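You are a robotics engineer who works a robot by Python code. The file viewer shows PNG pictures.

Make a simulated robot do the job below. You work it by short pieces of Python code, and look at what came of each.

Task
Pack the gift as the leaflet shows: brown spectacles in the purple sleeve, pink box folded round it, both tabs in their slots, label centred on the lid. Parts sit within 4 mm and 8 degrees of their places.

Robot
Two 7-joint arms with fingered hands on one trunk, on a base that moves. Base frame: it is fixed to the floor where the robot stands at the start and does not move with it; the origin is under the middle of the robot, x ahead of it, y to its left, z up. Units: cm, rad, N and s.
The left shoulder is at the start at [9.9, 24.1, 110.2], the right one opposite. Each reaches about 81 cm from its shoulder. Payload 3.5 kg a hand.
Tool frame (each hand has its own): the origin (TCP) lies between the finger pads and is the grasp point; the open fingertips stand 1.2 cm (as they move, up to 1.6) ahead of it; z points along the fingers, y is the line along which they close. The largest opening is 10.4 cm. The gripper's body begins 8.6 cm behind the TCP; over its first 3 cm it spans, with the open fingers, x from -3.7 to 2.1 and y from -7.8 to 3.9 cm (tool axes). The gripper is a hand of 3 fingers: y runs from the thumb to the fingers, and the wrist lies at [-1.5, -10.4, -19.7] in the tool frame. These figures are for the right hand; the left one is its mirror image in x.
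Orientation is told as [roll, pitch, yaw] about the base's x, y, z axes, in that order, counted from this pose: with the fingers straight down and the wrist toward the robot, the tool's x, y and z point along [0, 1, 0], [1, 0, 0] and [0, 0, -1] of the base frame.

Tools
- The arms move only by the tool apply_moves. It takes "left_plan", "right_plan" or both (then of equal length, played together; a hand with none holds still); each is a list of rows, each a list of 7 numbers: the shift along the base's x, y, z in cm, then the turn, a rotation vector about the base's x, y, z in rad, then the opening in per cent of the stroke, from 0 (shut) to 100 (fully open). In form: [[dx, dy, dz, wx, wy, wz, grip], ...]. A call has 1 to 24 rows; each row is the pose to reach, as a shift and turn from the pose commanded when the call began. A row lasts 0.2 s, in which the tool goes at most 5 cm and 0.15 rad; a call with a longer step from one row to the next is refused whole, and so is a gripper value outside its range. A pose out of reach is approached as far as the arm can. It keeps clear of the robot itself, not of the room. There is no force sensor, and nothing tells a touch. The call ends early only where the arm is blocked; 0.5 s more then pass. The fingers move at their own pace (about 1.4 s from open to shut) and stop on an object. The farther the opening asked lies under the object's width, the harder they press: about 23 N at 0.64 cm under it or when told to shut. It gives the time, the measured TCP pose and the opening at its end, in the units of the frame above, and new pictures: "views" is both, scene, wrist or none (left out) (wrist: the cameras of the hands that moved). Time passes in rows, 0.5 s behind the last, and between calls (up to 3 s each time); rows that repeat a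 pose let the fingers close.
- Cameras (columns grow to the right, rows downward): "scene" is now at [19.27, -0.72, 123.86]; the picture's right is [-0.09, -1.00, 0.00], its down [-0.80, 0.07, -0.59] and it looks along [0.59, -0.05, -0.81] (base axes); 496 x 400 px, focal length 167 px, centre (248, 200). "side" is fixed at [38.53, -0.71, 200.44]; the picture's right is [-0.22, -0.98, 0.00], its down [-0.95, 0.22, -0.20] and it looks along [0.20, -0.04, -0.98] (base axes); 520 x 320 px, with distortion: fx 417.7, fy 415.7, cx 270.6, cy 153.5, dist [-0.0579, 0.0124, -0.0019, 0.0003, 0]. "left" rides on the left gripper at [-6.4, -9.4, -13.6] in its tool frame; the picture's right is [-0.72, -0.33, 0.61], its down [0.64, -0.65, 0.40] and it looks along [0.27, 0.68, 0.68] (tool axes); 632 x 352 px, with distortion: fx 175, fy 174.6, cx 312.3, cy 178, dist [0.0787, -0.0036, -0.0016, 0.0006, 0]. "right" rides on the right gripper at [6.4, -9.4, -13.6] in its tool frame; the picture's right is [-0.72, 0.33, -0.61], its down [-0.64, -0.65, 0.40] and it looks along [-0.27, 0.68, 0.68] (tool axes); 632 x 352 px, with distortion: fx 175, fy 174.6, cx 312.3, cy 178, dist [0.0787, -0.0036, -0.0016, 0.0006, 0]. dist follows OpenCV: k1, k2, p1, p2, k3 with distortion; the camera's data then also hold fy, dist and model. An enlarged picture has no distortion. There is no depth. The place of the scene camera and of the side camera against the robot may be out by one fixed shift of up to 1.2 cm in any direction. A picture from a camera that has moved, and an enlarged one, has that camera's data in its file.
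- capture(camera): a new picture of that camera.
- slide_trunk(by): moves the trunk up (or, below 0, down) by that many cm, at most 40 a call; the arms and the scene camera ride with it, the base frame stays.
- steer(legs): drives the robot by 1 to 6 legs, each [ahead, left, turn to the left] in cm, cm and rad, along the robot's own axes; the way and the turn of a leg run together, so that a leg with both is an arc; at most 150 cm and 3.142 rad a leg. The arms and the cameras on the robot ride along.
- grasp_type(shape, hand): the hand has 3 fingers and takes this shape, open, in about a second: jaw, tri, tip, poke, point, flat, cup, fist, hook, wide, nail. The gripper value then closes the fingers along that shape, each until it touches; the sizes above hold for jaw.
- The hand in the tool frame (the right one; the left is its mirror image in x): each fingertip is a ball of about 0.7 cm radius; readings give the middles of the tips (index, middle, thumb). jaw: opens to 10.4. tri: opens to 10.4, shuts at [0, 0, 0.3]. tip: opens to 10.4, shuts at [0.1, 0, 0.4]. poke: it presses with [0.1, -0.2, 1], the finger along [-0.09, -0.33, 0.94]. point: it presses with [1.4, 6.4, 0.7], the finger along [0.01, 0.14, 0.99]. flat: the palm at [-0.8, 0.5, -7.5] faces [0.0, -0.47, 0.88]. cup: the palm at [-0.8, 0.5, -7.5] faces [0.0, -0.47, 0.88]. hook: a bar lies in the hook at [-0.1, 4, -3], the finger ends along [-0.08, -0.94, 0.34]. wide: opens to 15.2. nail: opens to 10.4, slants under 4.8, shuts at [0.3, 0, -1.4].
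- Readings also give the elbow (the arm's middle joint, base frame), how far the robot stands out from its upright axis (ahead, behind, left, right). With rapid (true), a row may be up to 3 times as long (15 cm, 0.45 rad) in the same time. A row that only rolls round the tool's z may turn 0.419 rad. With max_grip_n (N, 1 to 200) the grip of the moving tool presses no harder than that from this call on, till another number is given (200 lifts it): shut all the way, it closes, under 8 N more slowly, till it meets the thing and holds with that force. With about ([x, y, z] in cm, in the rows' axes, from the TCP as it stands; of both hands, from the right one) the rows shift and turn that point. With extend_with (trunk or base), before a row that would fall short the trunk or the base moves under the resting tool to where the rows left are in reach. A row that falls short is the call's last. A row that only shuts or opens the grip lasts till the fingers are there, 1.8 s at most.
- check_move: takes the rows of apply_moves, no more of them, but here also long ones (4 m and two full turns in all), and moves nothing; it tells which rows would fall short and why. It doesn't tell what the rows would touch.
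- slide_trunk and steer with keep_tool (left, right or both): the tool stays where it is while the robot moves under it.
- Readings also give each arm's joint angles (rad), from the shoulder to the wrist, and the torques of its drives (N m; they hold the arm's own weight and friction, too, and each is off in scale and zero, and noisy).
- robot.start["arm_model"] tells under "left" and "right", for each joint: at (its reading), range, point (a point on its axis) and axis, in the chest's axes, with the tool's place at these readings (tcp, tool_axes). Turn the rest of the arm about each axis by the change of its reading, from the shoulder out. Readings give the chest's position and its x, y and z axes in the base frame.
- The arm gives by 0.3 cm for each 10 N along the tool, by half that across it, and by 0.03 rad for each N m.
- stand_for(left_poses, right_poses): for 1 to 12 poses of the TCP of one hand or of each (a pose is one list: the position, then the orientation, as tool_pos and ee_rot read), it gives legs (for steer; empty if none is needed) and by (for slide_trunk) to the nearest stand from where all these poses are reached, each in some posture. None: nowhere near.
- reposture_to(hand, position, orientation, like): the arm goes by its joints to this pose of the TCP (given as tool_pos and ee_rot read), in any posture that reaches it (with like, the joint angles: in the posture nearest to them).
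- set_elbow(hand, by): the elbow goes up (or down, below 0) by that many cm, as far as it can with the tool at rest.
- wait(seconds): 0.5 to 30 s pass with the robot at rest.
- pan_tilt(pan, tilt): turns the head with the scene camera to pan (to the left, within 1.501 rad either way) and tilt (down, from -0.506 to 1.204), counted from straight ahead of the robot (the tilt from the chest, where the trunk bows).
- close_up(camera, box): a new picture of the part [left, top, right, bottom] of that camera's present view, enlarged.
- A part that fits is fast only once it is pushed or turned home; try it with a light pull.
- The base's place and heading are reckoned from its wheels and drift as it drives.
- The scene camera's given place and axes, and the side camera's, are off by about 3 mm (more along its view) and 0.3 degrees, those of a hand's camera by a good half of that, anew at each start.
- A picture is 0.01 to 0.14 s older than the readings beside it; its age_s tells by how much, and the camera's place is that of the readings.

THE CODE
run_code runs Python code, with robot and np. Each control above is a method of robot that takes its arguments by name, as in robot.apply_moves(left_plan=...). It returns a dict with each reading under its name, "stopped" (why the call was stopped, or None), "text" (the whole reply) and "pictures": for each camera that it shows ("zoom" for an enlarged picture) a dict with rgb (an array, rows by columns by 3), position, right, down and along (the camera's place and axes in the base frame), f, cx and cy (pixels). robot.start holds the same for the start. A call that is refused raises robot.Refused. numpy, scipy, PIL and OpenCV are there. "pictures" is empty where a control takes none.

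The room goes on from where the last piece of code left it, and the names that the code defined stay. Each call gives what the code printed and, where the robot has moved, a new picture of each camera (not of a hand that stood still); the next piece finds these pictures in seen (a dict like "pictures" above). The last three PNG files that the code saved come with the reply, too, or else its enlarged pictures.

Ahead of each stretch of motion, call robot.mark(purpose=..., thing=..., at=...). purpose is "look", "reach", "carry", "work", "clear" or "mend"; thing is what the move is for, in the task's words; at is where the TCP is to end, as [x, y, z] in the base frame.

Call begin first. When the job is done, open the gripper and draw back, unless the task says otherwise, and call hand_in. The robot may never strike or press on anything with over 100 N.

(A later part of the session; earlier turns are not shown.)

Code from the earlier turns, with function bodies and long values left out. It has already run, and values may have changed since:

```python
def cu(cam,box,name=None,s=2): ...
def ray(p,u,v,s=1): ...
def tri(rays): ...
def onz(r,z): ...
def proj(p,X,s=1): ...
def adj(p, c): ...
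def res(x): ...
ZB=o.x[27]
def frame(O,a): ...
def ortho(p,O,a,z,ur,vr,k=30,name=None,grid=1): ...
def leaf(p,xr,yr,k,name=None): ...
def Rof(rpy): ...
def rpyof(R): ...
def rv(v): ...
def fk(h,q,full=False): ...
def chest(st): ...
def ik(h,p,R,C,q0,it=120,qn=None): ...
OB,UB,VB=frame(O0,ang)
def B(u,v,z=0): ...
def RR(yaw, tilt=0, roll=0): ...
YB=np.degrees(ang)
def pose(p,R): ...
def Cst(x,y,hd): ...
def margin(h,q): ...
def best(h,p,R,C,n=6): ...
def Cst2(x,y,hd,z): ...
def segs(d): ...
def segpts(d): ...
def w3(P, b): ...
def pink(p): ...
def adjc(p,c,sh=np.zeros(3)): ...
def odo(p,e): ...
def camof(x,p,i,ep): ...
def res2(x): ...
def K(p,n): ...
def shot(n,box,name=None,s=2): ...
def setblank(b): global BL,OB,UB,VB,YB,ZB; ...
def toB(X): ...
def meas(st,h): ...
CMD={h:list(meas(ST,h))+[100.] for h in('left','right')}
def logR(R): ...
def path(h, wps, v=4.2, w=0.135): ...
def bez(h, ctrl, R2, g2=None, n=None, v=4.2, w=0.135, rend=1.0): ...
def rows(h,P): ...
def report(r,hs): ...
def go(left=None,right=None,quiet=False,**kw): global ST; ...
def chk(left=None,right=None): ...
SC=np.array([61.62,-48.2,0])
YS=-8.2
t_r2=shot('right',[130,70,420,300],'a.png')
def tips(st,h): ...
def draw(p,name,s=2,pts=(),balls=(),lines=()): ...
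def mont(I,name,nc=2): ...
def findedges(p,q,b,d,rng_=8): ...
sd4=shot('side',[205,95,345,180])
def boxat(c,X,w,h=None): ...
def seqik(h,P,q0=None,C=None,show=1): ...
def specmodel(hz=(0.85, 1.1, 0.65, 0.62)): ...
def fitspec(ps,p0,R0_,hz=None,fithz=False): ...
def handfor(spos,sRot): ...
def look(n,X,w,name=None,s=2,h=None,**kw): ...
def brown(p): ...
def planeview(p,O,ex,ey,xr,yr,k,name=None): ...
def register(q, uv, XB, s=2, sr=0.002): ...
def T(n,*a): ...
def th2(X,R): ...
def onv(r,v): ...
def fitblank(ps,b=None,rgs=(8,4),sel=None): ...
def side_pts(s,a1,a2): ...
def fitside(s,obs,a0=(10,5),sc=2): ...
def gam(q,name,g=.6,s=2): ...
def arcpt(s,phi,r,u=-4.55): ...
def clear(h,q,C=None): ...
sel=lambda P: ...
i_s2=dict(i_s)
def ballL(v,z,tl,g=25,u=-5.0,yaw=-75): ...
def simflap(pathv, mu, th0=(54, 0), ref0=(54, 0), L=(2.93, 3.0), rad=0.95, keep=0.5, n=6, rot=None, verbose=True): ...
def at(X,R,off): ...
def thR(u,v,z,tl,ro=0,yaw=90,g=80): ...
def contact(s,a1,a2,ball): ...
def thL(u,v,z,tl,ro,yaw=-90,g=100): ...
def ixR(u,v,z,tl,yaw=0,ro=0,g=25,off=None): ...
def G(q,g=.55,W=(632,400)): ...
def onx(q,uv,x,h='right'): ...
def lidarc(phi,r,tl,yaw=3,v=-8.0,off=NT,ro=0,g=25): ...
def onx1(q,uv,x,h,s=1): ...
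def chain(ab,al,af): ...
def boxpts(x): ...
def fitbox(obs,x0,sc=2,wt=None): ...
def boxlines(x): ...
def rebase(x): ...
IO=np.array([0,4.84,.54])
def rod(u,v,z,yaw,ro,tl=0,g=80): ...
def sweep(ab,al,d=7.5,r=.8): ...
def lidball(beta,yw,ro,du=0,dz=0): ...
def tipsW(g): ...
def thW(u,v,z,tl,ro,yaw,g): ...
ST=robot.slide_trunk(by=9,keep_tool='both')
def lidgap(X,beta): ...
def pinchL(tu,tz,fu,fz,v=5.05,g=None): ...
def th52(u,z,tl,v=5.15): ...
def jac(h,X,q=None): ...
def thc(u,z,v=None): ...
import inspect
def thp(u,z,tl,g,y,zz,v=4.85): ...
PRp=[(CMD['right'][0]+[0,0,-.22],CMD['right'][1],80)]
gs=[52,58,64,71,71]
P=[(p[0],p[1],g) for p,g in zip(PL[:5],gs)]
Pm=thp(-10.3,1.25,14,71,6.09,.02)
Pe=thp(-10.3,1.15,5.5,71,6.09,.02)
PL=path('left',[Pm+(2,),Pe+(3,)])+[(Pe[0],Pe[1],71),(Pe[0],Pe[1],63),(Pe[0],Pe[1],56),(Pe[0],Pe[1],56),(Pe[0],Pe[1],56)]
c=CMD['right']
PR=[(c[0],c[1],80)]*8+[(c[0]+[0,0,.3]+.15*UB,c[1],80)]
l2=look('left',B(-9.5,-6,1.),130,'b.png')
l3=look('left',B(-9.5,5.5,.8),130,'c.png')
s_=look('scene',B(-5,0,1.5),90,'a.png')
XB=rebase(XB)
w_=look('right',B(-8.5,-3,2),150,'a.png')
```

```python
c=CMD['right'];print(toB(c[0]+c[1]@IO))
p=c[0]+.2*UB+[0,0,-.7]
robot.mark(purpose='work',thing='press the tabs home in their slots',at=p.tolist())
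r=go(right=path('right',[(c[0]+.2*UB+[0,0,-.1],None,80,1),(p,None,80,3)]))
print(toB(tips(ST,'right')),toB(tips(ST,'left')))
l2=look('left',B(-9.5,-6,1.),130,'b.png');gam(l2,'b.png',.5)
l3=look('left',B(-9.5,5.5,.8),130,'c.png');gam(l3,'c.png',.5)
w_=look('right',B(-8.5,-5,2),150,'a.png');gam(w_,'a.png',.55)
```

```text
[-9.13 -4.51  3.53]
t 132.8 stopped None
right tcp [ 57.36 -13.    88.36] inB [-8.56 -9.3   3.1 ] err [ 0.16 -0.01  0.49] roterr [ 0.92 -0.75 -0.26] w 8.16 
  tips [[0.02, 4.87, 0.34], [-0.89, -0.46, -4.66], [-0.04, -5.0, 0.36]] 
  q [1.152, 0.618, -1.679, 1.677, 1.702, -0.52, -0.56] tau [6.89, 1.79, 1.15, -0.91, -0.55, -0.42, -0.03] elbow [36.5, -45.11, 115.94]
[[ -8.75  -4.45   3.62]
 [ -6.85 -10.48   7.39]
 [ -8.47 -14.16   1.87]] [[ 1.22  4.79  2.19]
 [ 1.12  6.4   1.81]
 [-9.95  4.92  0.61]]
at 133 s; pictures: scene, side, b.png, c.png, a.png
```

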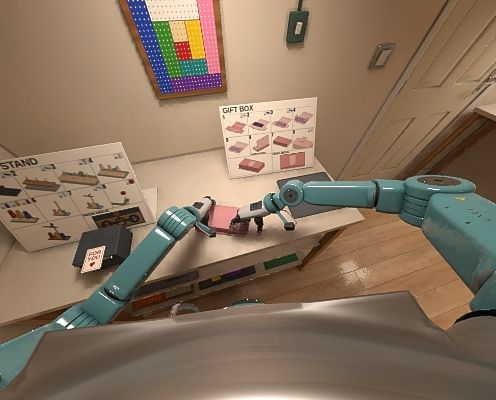

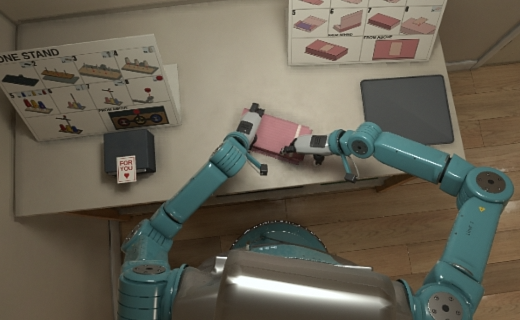

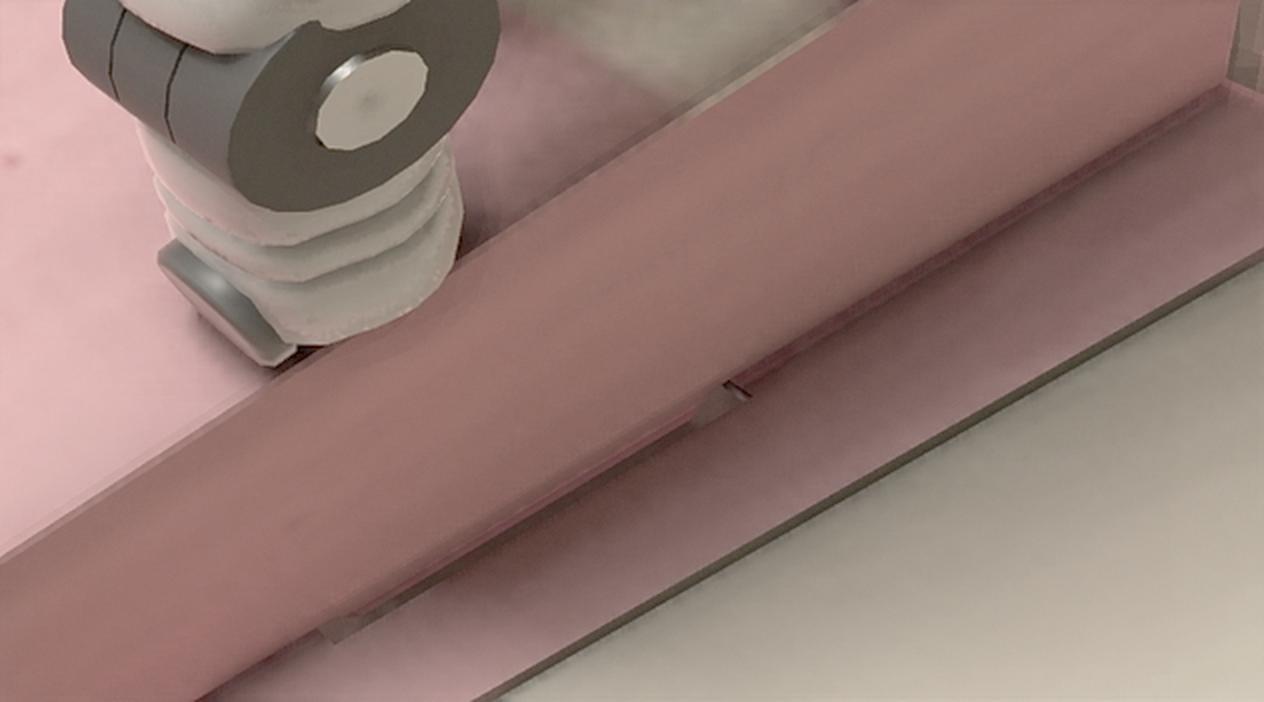

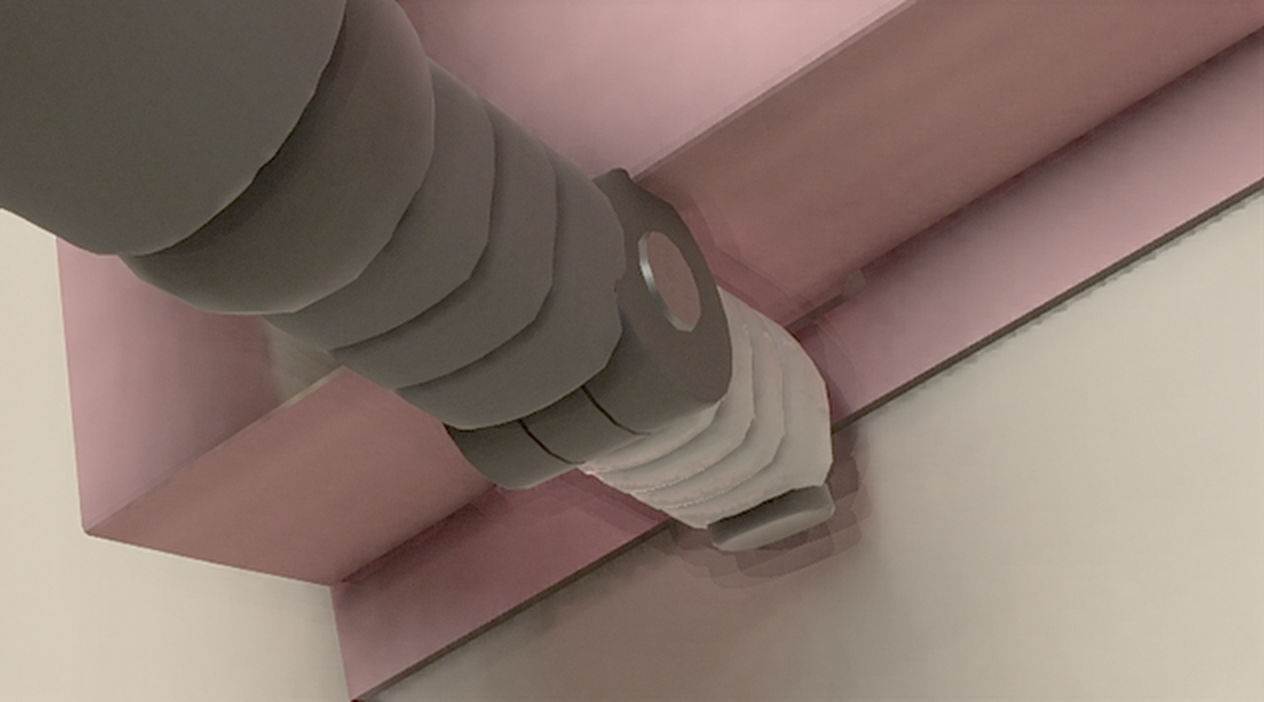

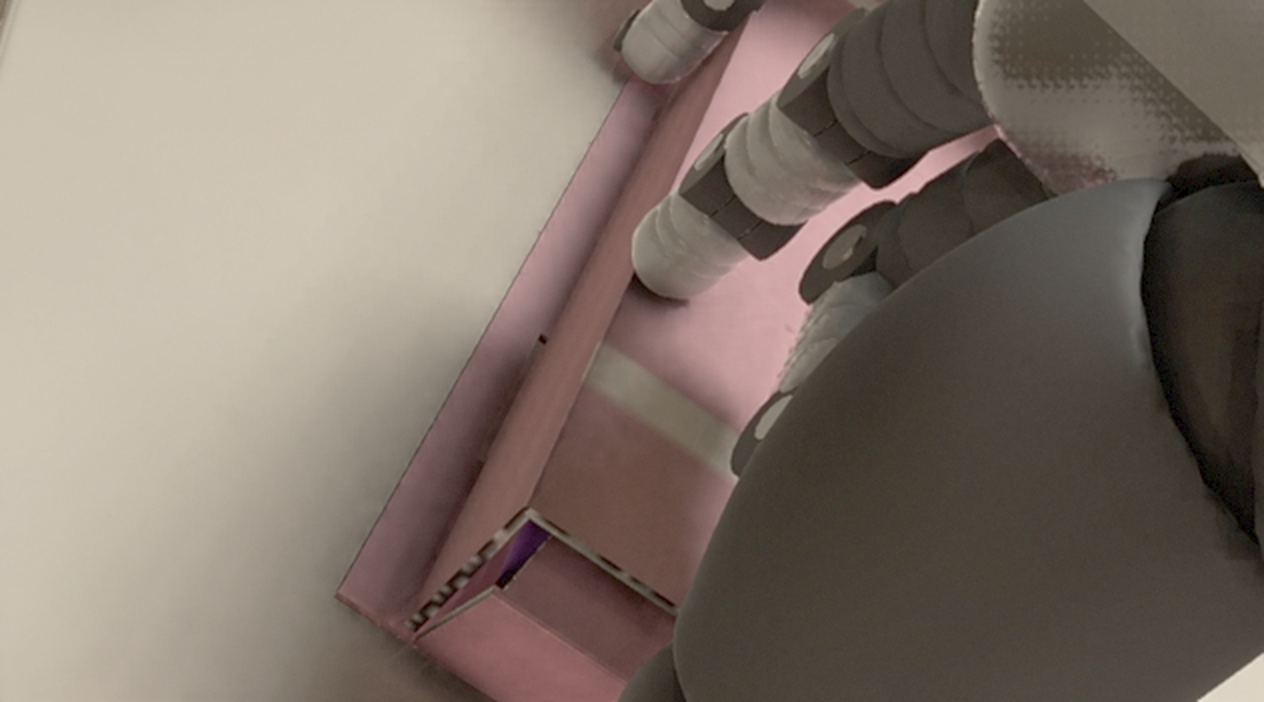

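```python
l4=look('left',B(-9.5,-5,0.),60,'a.png');gam(l4,'a.png',.45)
l5=look('left',B(-9.5,3.8,0),40,'b.png');gam(l5,'b.png',.45)
w2=look('right',B(-9.3,-9.3,1.5),60,'c.png');gam(w2,'c.png',.5)
```

```text
at 133 s; pictures: a.png, b.png, c.png
```

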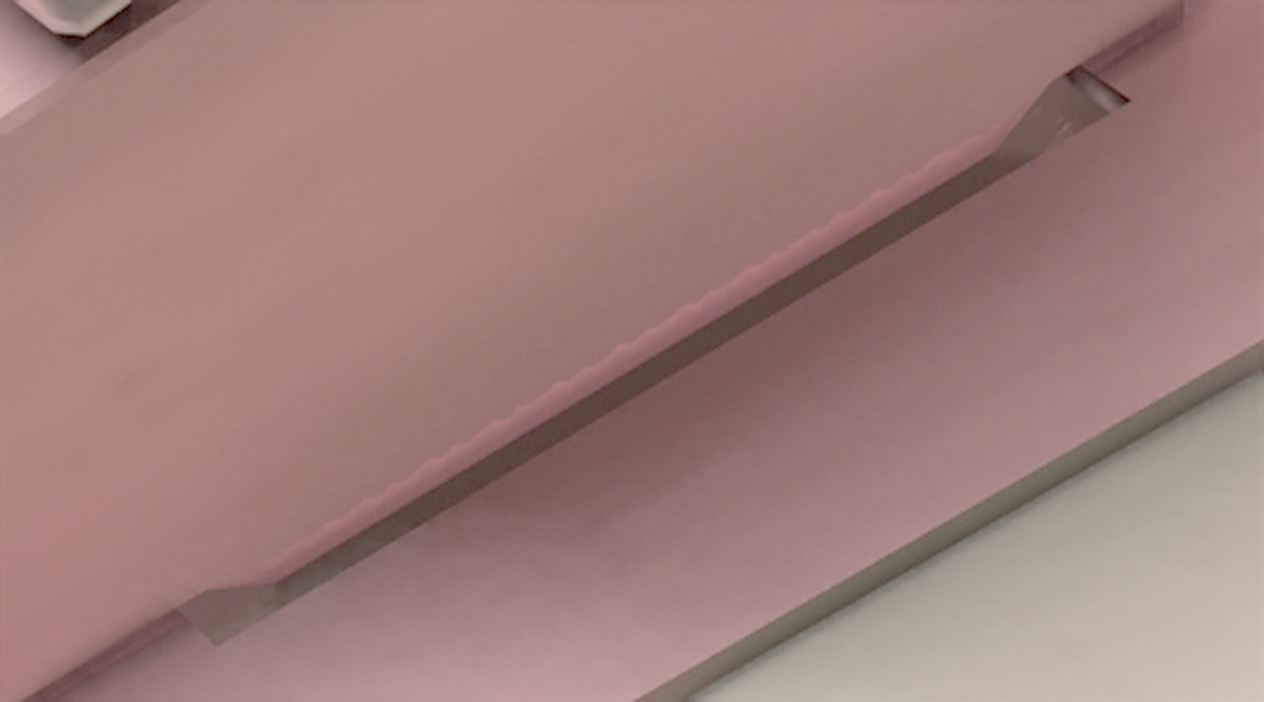

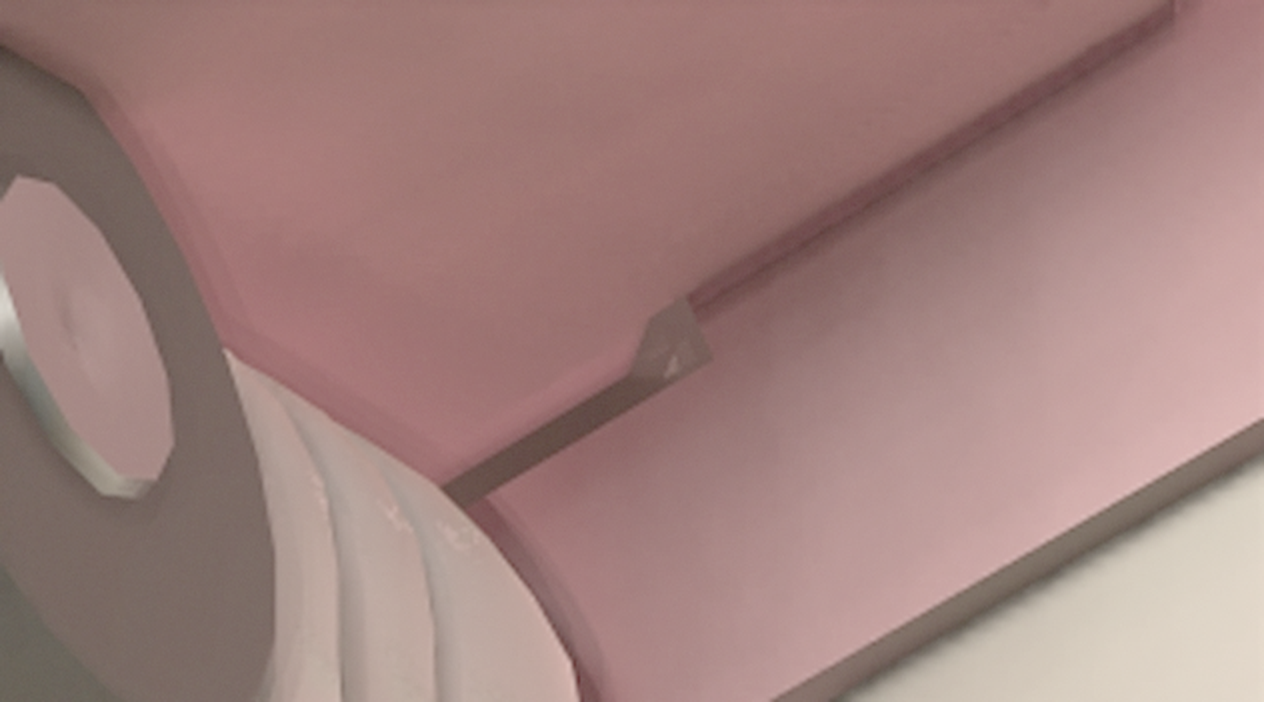

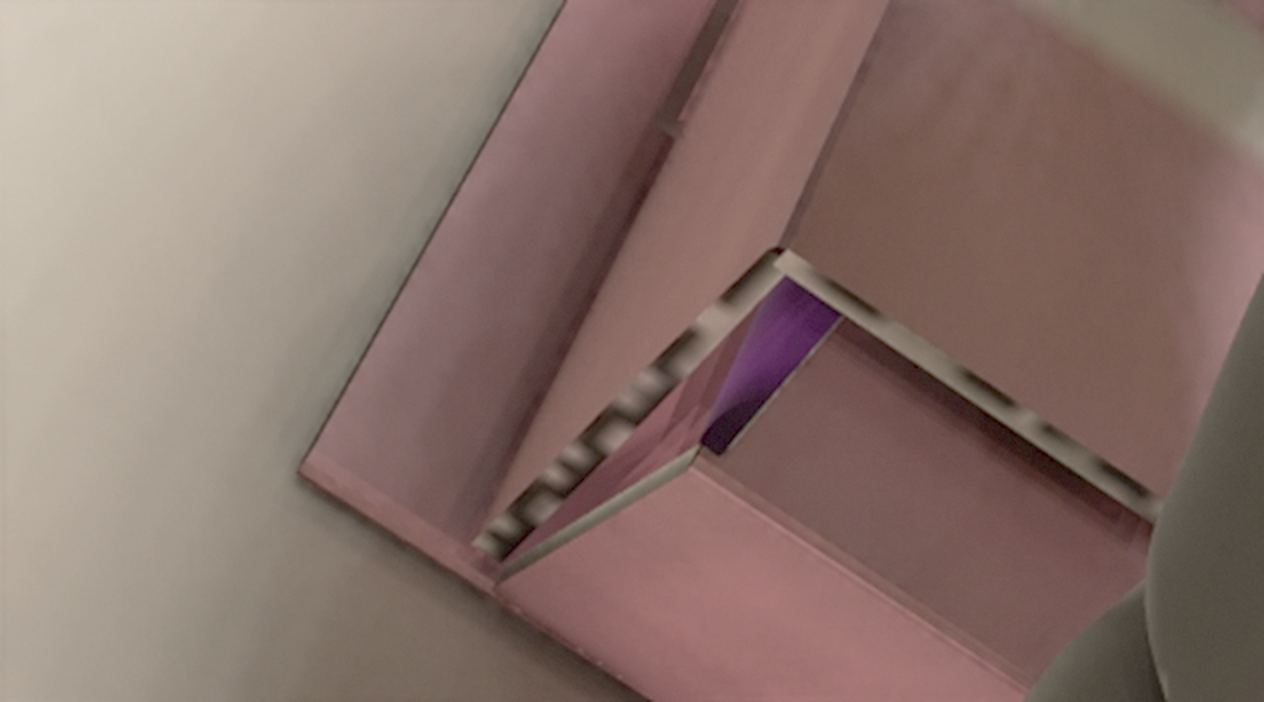

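```python
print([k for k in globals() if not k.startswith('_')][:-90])
q=look('scene',np.array([84,-37,100.]),115,'a.png')
import os;print(sorted(os.listdir('.')))
```

```text
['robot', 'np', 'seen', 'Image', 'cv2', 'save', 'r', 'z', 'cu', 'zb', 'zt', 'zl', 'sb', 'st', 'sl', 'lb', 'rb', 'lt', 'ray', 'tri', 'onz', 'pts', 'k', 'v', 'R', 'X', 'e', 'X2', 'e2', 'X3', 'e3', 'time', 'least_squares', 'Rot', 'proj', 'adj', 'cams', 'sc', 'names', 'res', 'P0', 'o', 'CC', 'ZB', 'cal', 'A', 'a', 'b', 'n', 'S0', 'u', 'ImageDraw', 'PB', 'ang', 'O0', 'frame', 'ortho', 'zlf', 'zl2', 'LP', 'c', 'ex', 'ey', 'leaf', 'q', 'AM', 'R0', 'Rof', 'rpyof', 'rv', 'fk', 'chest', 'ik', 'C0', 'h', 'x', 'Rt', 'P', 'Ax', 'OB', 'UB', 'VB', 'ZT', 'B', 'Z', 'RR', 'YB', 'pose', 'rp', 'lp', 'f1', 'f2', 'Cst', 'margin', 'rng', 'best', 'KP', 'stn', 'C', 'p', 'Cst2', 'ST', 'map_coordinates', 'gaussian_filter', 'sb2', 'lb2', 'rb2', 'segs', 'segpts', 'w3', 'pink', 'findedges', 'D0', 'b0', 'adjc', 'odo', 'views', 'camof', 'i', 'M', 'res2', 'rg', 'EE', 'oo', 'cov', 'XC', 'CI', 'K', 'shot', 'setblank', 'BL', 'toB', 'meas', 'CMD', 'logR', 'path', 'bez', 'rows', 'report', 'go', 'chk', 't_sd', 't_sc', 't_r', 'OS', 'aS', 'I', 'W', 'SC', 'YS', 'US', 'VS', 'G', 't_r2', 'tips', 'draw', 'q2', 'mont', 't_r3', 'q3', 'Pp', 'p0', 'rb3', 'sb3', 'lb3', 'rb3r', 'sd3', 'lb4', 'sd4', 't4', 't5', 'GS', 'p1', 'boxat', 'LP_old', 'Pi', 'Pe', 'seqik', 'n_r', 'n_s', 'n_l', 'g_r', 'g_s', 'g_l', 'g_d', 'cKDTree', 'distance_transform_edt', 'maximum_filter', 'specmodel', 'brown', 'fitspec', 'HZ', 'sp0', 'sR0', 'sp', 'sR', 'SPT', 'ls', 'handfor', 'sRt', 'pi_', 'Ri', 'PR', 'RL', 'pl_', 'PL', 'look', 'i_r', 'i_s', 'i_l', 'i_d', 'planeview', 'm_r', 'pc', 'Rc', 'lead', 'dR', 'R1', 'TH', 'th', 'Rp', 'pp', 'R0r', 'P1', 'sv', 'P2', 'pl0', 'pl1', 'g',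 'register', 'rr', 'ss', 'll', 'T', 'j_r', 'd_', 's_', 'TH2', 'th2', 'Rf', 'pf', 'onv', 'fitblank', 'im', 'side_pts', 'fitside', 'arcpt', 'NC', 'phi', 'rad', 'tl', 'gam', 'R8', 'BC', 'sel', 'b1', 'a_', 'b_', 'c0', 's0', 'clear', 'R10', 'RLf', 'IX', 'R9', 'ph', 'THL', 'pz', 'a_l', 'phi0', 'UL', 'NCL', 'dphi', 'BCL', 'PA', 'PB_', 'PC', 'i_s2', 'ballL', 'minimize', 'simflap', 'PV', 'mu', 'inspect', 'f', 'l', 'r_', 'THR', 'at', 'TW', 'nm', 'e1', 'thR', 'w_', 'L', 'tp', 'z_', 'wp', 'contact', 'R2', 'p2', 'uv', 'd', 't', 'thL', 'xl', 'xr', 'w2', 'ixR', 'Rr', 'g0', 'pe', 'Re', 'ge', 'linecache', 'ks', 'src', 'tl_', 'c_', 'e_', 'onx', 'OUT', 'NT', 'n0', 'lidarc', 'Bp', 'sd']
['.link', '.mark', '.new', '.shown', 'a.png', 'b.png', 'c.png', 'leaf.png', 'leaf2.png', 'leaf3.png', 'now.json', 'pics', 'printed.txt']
at 133 s; pictures: a.png
```

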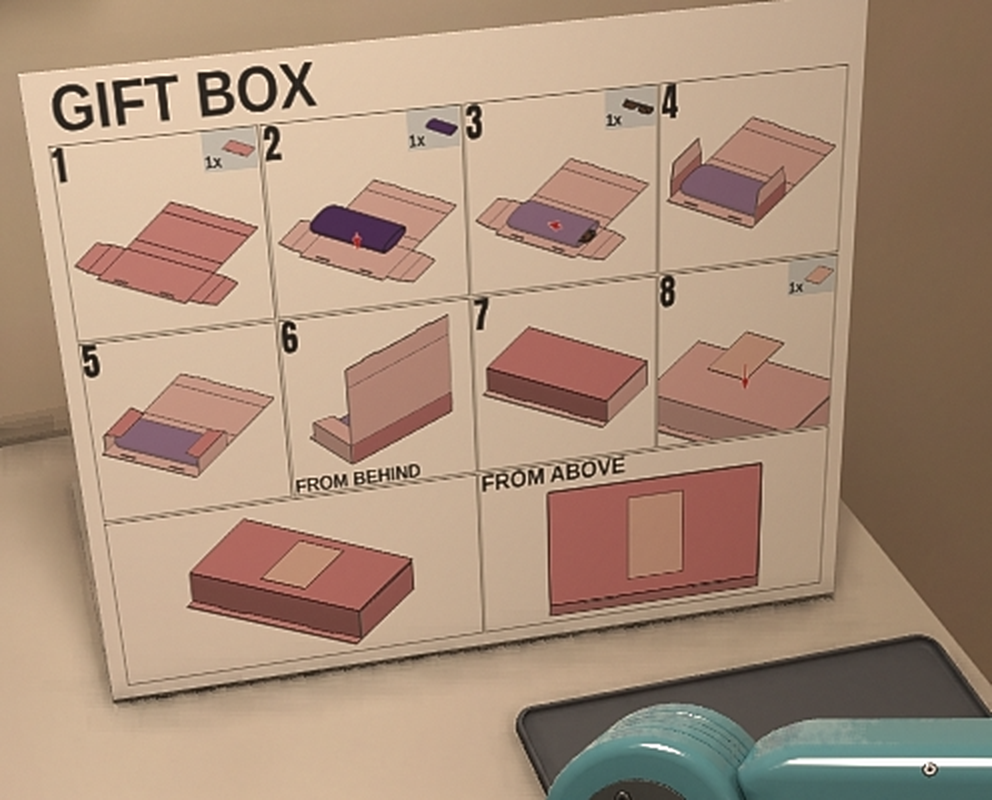

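```python
import linecache
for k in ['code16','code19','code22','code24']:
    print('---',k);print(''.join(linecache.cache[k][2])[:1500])
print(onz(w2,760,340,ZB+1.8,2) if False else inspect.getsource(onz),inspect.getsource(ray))
```

```text
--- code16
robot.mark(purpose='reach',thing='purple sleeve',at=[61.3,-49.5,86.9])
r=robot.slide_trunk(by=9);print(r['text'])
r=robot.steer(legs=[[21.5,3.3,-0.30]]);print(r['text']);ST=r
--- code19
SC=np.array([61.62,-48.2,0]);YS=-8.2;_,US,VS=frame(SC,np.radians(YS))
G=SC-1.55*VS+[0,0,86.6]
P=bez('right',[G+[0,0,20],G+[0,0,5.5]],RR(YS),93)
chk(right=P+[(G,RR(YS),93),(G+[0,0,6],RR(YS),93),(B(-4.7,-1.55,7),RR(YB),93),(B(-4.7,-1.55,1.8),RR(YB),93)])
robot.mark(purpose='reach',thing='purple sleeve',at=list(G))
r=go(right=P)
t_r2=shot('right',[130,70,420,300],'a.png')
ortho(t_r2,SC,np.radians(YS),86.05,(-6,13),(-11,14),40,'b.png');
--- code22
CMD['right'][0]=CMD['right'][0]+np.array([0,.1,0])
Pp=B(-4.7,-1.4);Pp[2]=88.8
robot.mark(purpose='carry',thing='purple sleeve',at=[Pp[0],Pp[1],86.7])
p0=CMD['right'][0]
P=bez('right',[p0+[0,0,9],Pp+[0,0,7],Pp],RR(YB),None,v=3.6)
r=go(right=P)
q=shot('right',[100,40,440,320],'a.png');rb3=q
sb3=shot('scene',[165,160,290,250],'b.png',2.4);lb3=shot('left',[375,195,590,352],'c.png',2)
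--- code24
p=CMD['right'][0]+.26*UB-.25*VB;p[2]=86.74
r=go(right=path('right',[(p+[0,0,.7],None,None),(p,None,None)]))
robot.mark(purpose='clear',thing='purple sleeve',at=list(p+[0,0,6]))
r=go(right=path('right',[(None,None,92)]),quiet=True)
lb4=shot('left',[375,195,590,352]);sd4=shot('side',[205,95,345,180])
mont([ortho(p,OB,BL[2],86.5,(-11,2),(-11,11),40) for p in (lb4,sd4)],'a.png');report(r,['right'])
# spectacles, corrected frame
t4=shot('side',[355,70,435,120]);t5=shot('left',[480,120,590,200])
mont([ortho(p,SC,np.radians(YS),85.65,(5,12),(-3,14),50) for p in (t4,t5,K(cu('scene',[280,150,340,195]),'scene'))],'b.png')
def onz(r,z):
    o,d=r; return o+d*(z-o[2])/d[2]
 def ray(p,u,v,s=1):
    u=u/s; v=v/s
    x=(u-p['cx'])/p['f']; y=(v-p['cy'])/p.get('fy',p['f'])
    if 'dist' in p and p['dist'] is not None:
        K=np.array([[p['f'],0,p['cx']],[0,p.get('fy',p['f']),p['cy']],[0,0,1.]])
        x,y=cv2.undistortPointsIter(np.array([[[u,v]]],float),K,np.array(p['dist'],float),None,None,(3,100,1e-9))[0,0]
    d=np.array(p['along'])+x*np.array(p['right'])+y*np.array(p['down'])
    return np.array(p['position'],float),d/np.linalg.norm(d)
at 133 s; pictures: none, as the robot has not moved
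```

```python
ortho(t_r2,SC,np.radians(YS),86.05,(-6,6),(-11,11),40,'a.png');draw(i_s2,'b.png');draw(sd4,'c.png')
```

```text
at 133 s; pictures: a.png, b.png, c.png
```

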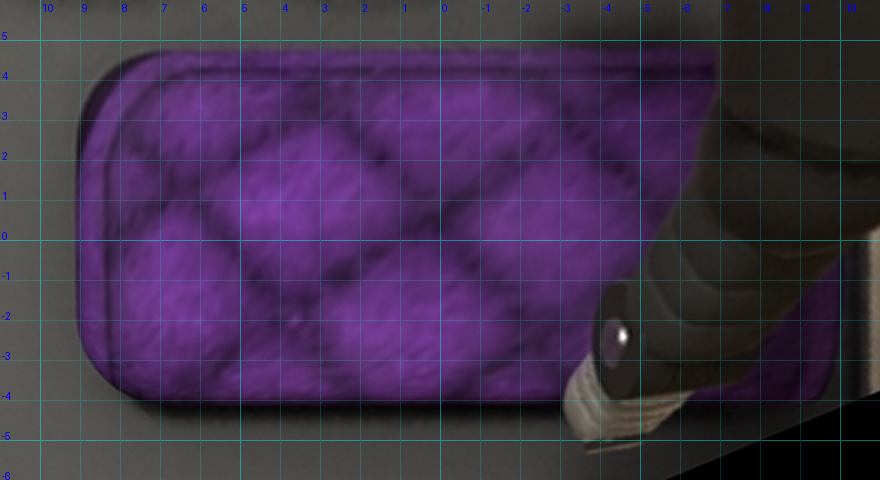

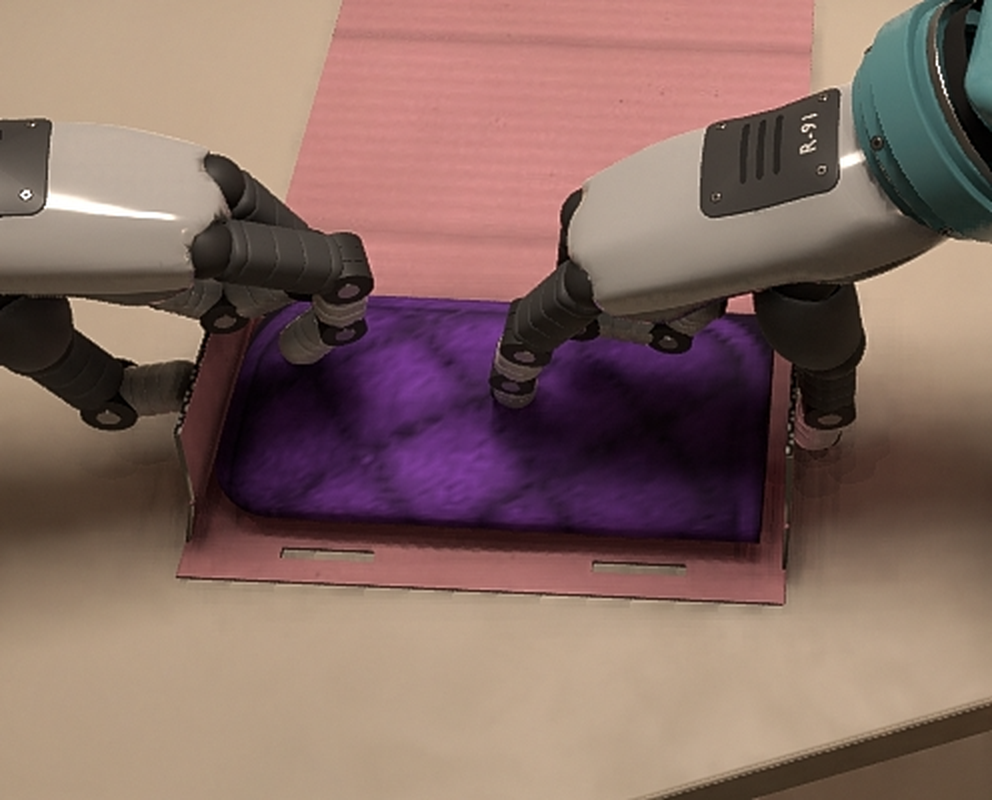

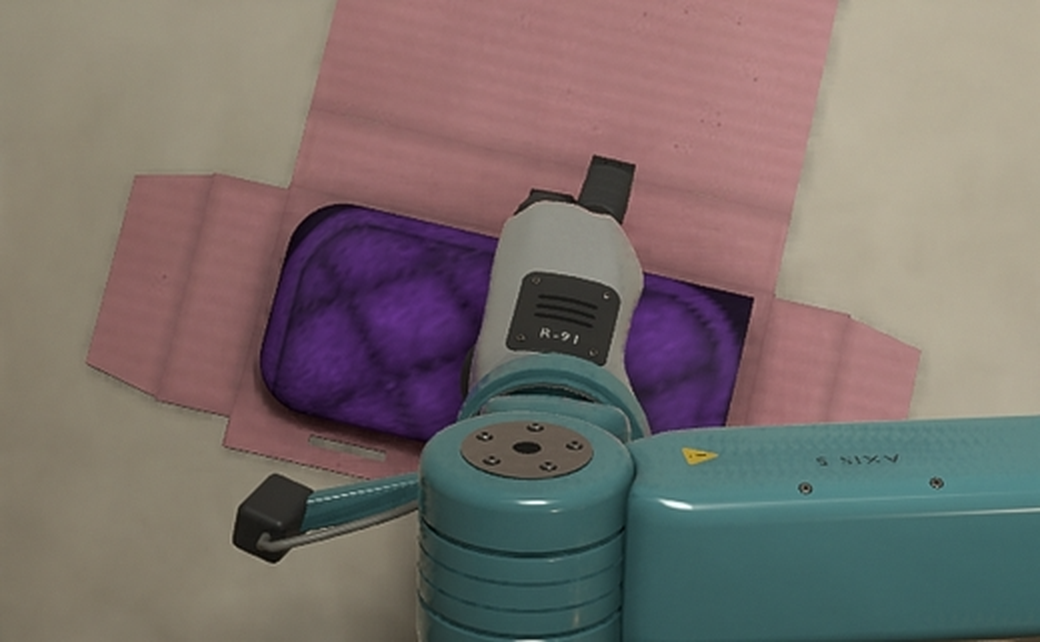

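```python
TH0=[-.04,-5.0,.33]
def thr(u,v,z,tl=16,ro=8,yaw=91): 
    R=RR(YB+yaw,tl,ro);return (at(B(u,v,z),R,TH0),R,80)
c=CMD['right']
W=[(c[0]+[0,0,1.5],c[1],80,2),thr(-6,-12.8,2.2)+(2,),thr(-5,-11.6,1.85)+(1,),thr(-5,-10.05,1.85)+(4,)]
PR=path('right',W)
for p in PR: print(toB(p[0]+np.array(ST['right_fingertips'])[[0,2]]@p[1].T).round(1).tolist())
robot.mark(purpose='work',thing='right side wall of the pink box',at=PR[-1][0].tolist())
r=go(right=PR)
print(toB(tips(ST,'right')),toB(tips(ST,'left')))
l2=look('left',B(-9.5,-7,1.),130,'b.png');gam(l2,'b.png',.5)
w_=look('right',B(-7.5,-9.6,2),150,'c.png');gam(w_,'c.png',.55)
s_=look('scene',B(-5,0,1.5),90,'a.png')
```

```text
[[-8.9, -4.5, 3.8], [-8.6, -14.2, 2.2]]
[[-8.9, -4.5, 4.5], [-8.6, -14.2, 3.0]]
[[-7.4, -3.9, 4.7], [-7.3, -13.5, 2.6]]
[[-5.8, -3.3, 4.9], [-6.0, -12.8, 2.2]]
[[-4.8, -2.1, 4.5], [-5.0, -11.6, 1.8]]
[[-4.8, -1.7, 4.5], [-5.0, -11.2, 1.8]]
[[-4.8, -1.3, 4.5], [-5.0, -10.8, 1.8]]
[[-4.8, -0.9, 4.5], [-5.0, -10.4, 1.8]]
[[-4.8, -0.6, 4.5], [-5.0, -10.0, 1.8]]
t 135.1 stopped None
right tcp [ 62.66 -11.73  88.85] inB [-4.63 -5.52  3.59] err [ 0.13 -0.29  0.06] roterr [ 0.06  0.15 -0.11] w 8.14 
  tips [[0.0, 4.94, 0.38], [-0.89, -0.46, -4.66], [0.12, -5.28, 0.17]] 
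  q [1.098, 0.529, -1.578, 1.504, 1.843, -0.49, -0.75] tau [12.6, -1.88, 5.78, 2.59, 0.43, 1.1, 0.05] elbow [37.65, -43.21, 113.89]
[[ -4.57  -0.66   4.57]
 [ -3.11  -7.22   7.77]
 [ -4.9  -10.55   2.01]] [[  1.11   4.99   2.24]
 [  0.91   6.65   1.77]
 [-10.17   5.14   0.78]]
at 135 s; pictures: scene, right, side, b.png, c.png, a.png
```

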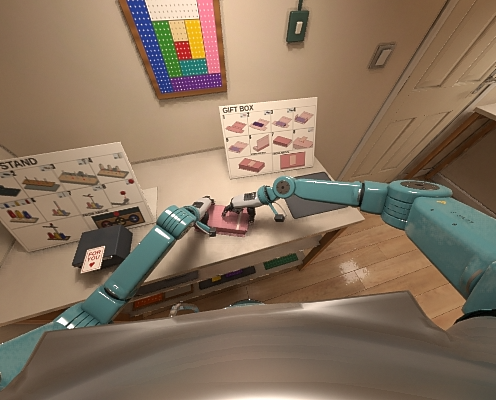

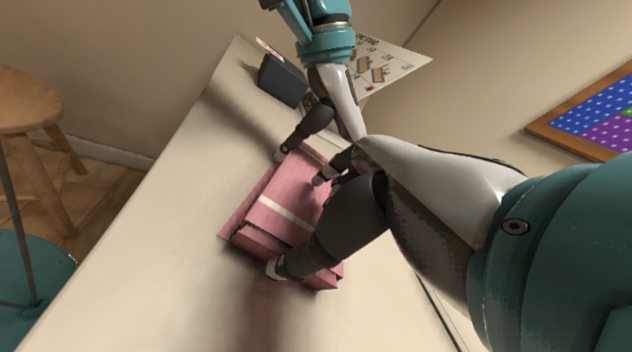

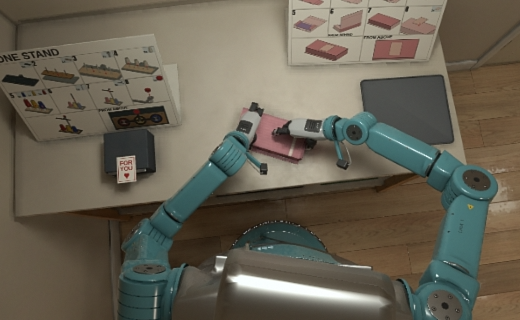

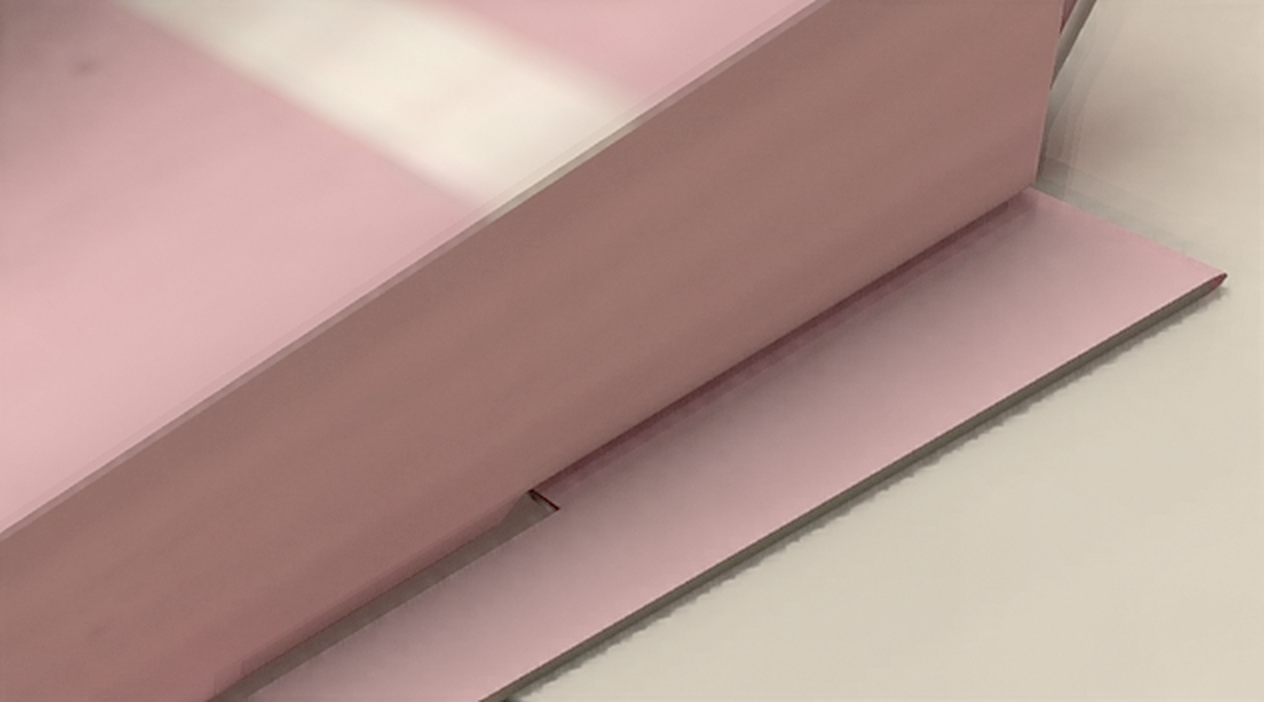

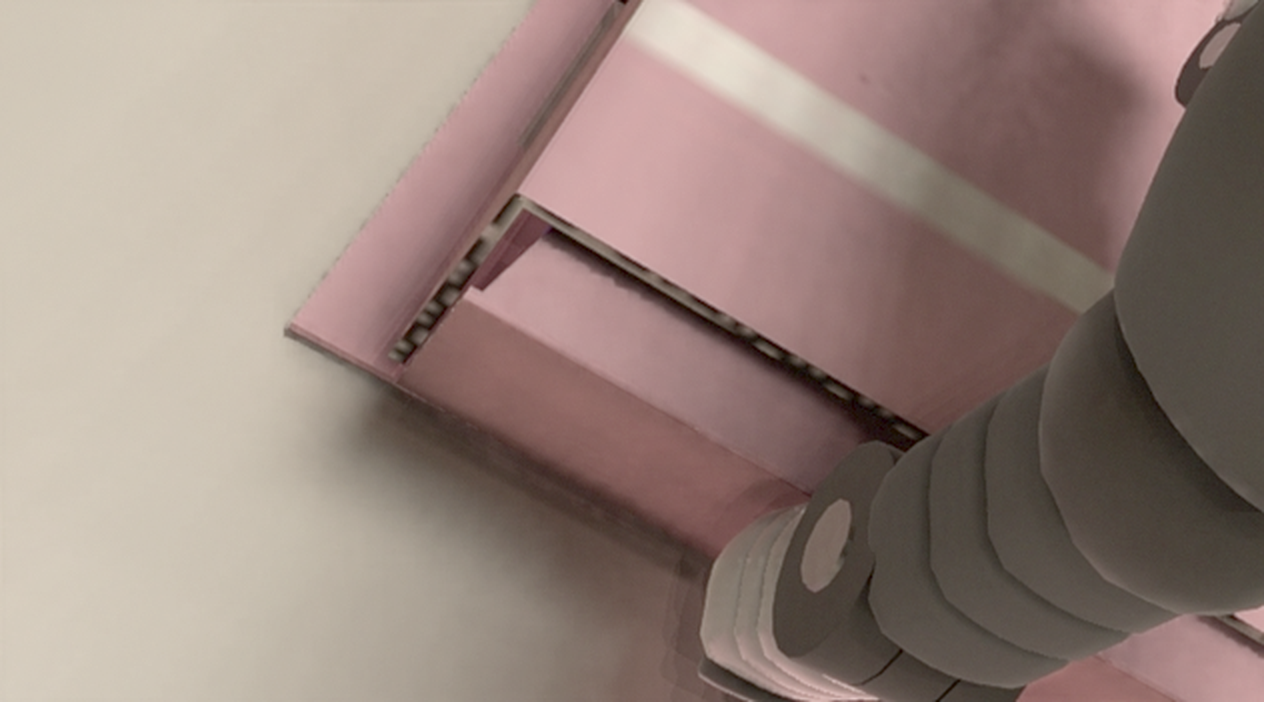

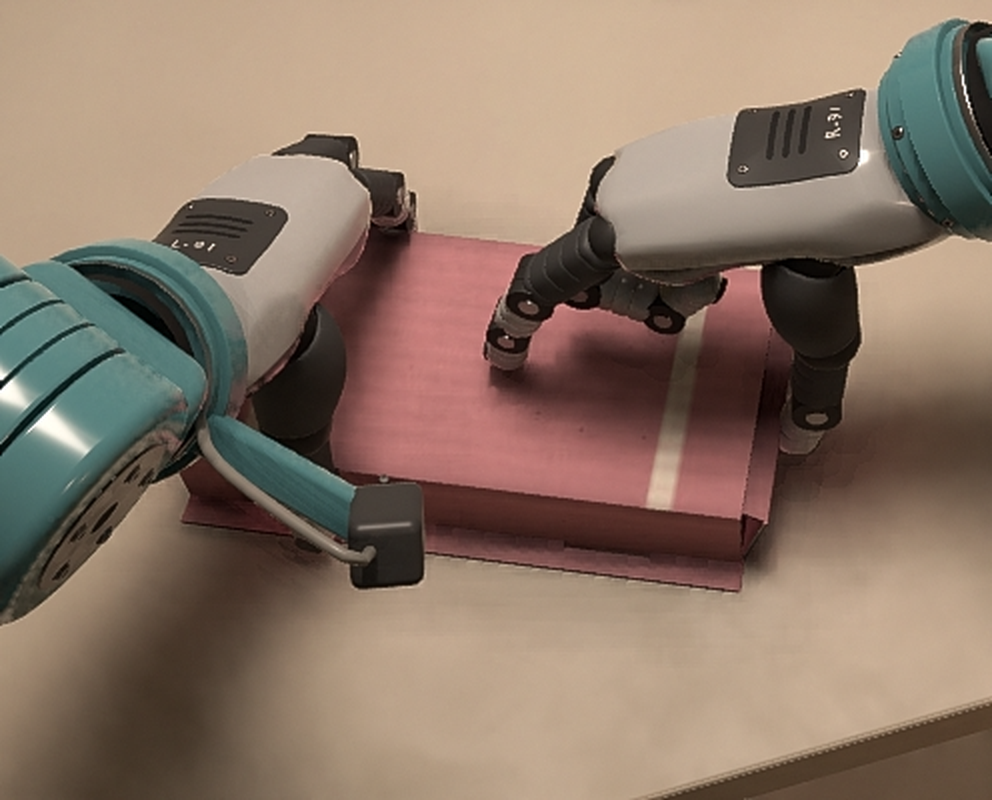

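```python
XB=fitbox([(s_,{'Rtip':(741,557),'Rbn':(738,590),'Rh2':(742,519),'Rwn':(768,520),'Lbn':(181,520)}),(w_,{'Rh2':(517,195),'Rtip':(388,358),'Rbn':(284,328),'Rwn':(466,296)}),(l2,{'Rtip':(1035,181),'Rs2':(559,510),'Rbn':(1223,273)})],XB)
print(chain(*XB[3:6]));XB=rebase(XB)
print(toB(tips(ST,'right')),toB(tips(ST,'left')))
l5=look('left',B(-9.3,-9.9,2.2),50,'a.png');gam(l5,'a.png',.5)
w2=look('right',B(-9.3,-9.6,1.8),50,'b.png');gam(w2,'b.png',.5)
w3=look('right',B(0,-9.6,1.8),70,'c.png');gam(w3,'c.png',.5)
```

```text
base [0.1  0.29 0.61] back,lid,front [87.4 91.8 89. ] L [90. 90.] R [ 74.6 105. ] cost 17.3
[[ 0.    0.  ]
 [ 0.14  3.15]
 [-9.42  3.27]
 [-9.51  0.13]]
[[ -4.68  -0.9    4.57]
 [ -3.29  -7.47   7.77]
 [ -5.12 -10.79   2.01]] [[  1.06   4.69   2.24]
 [  0.88   6.36   1.77]
 [-10.22   4.96   0.78]]
at 135 s; pictures: a.png, b.png, c.png
```

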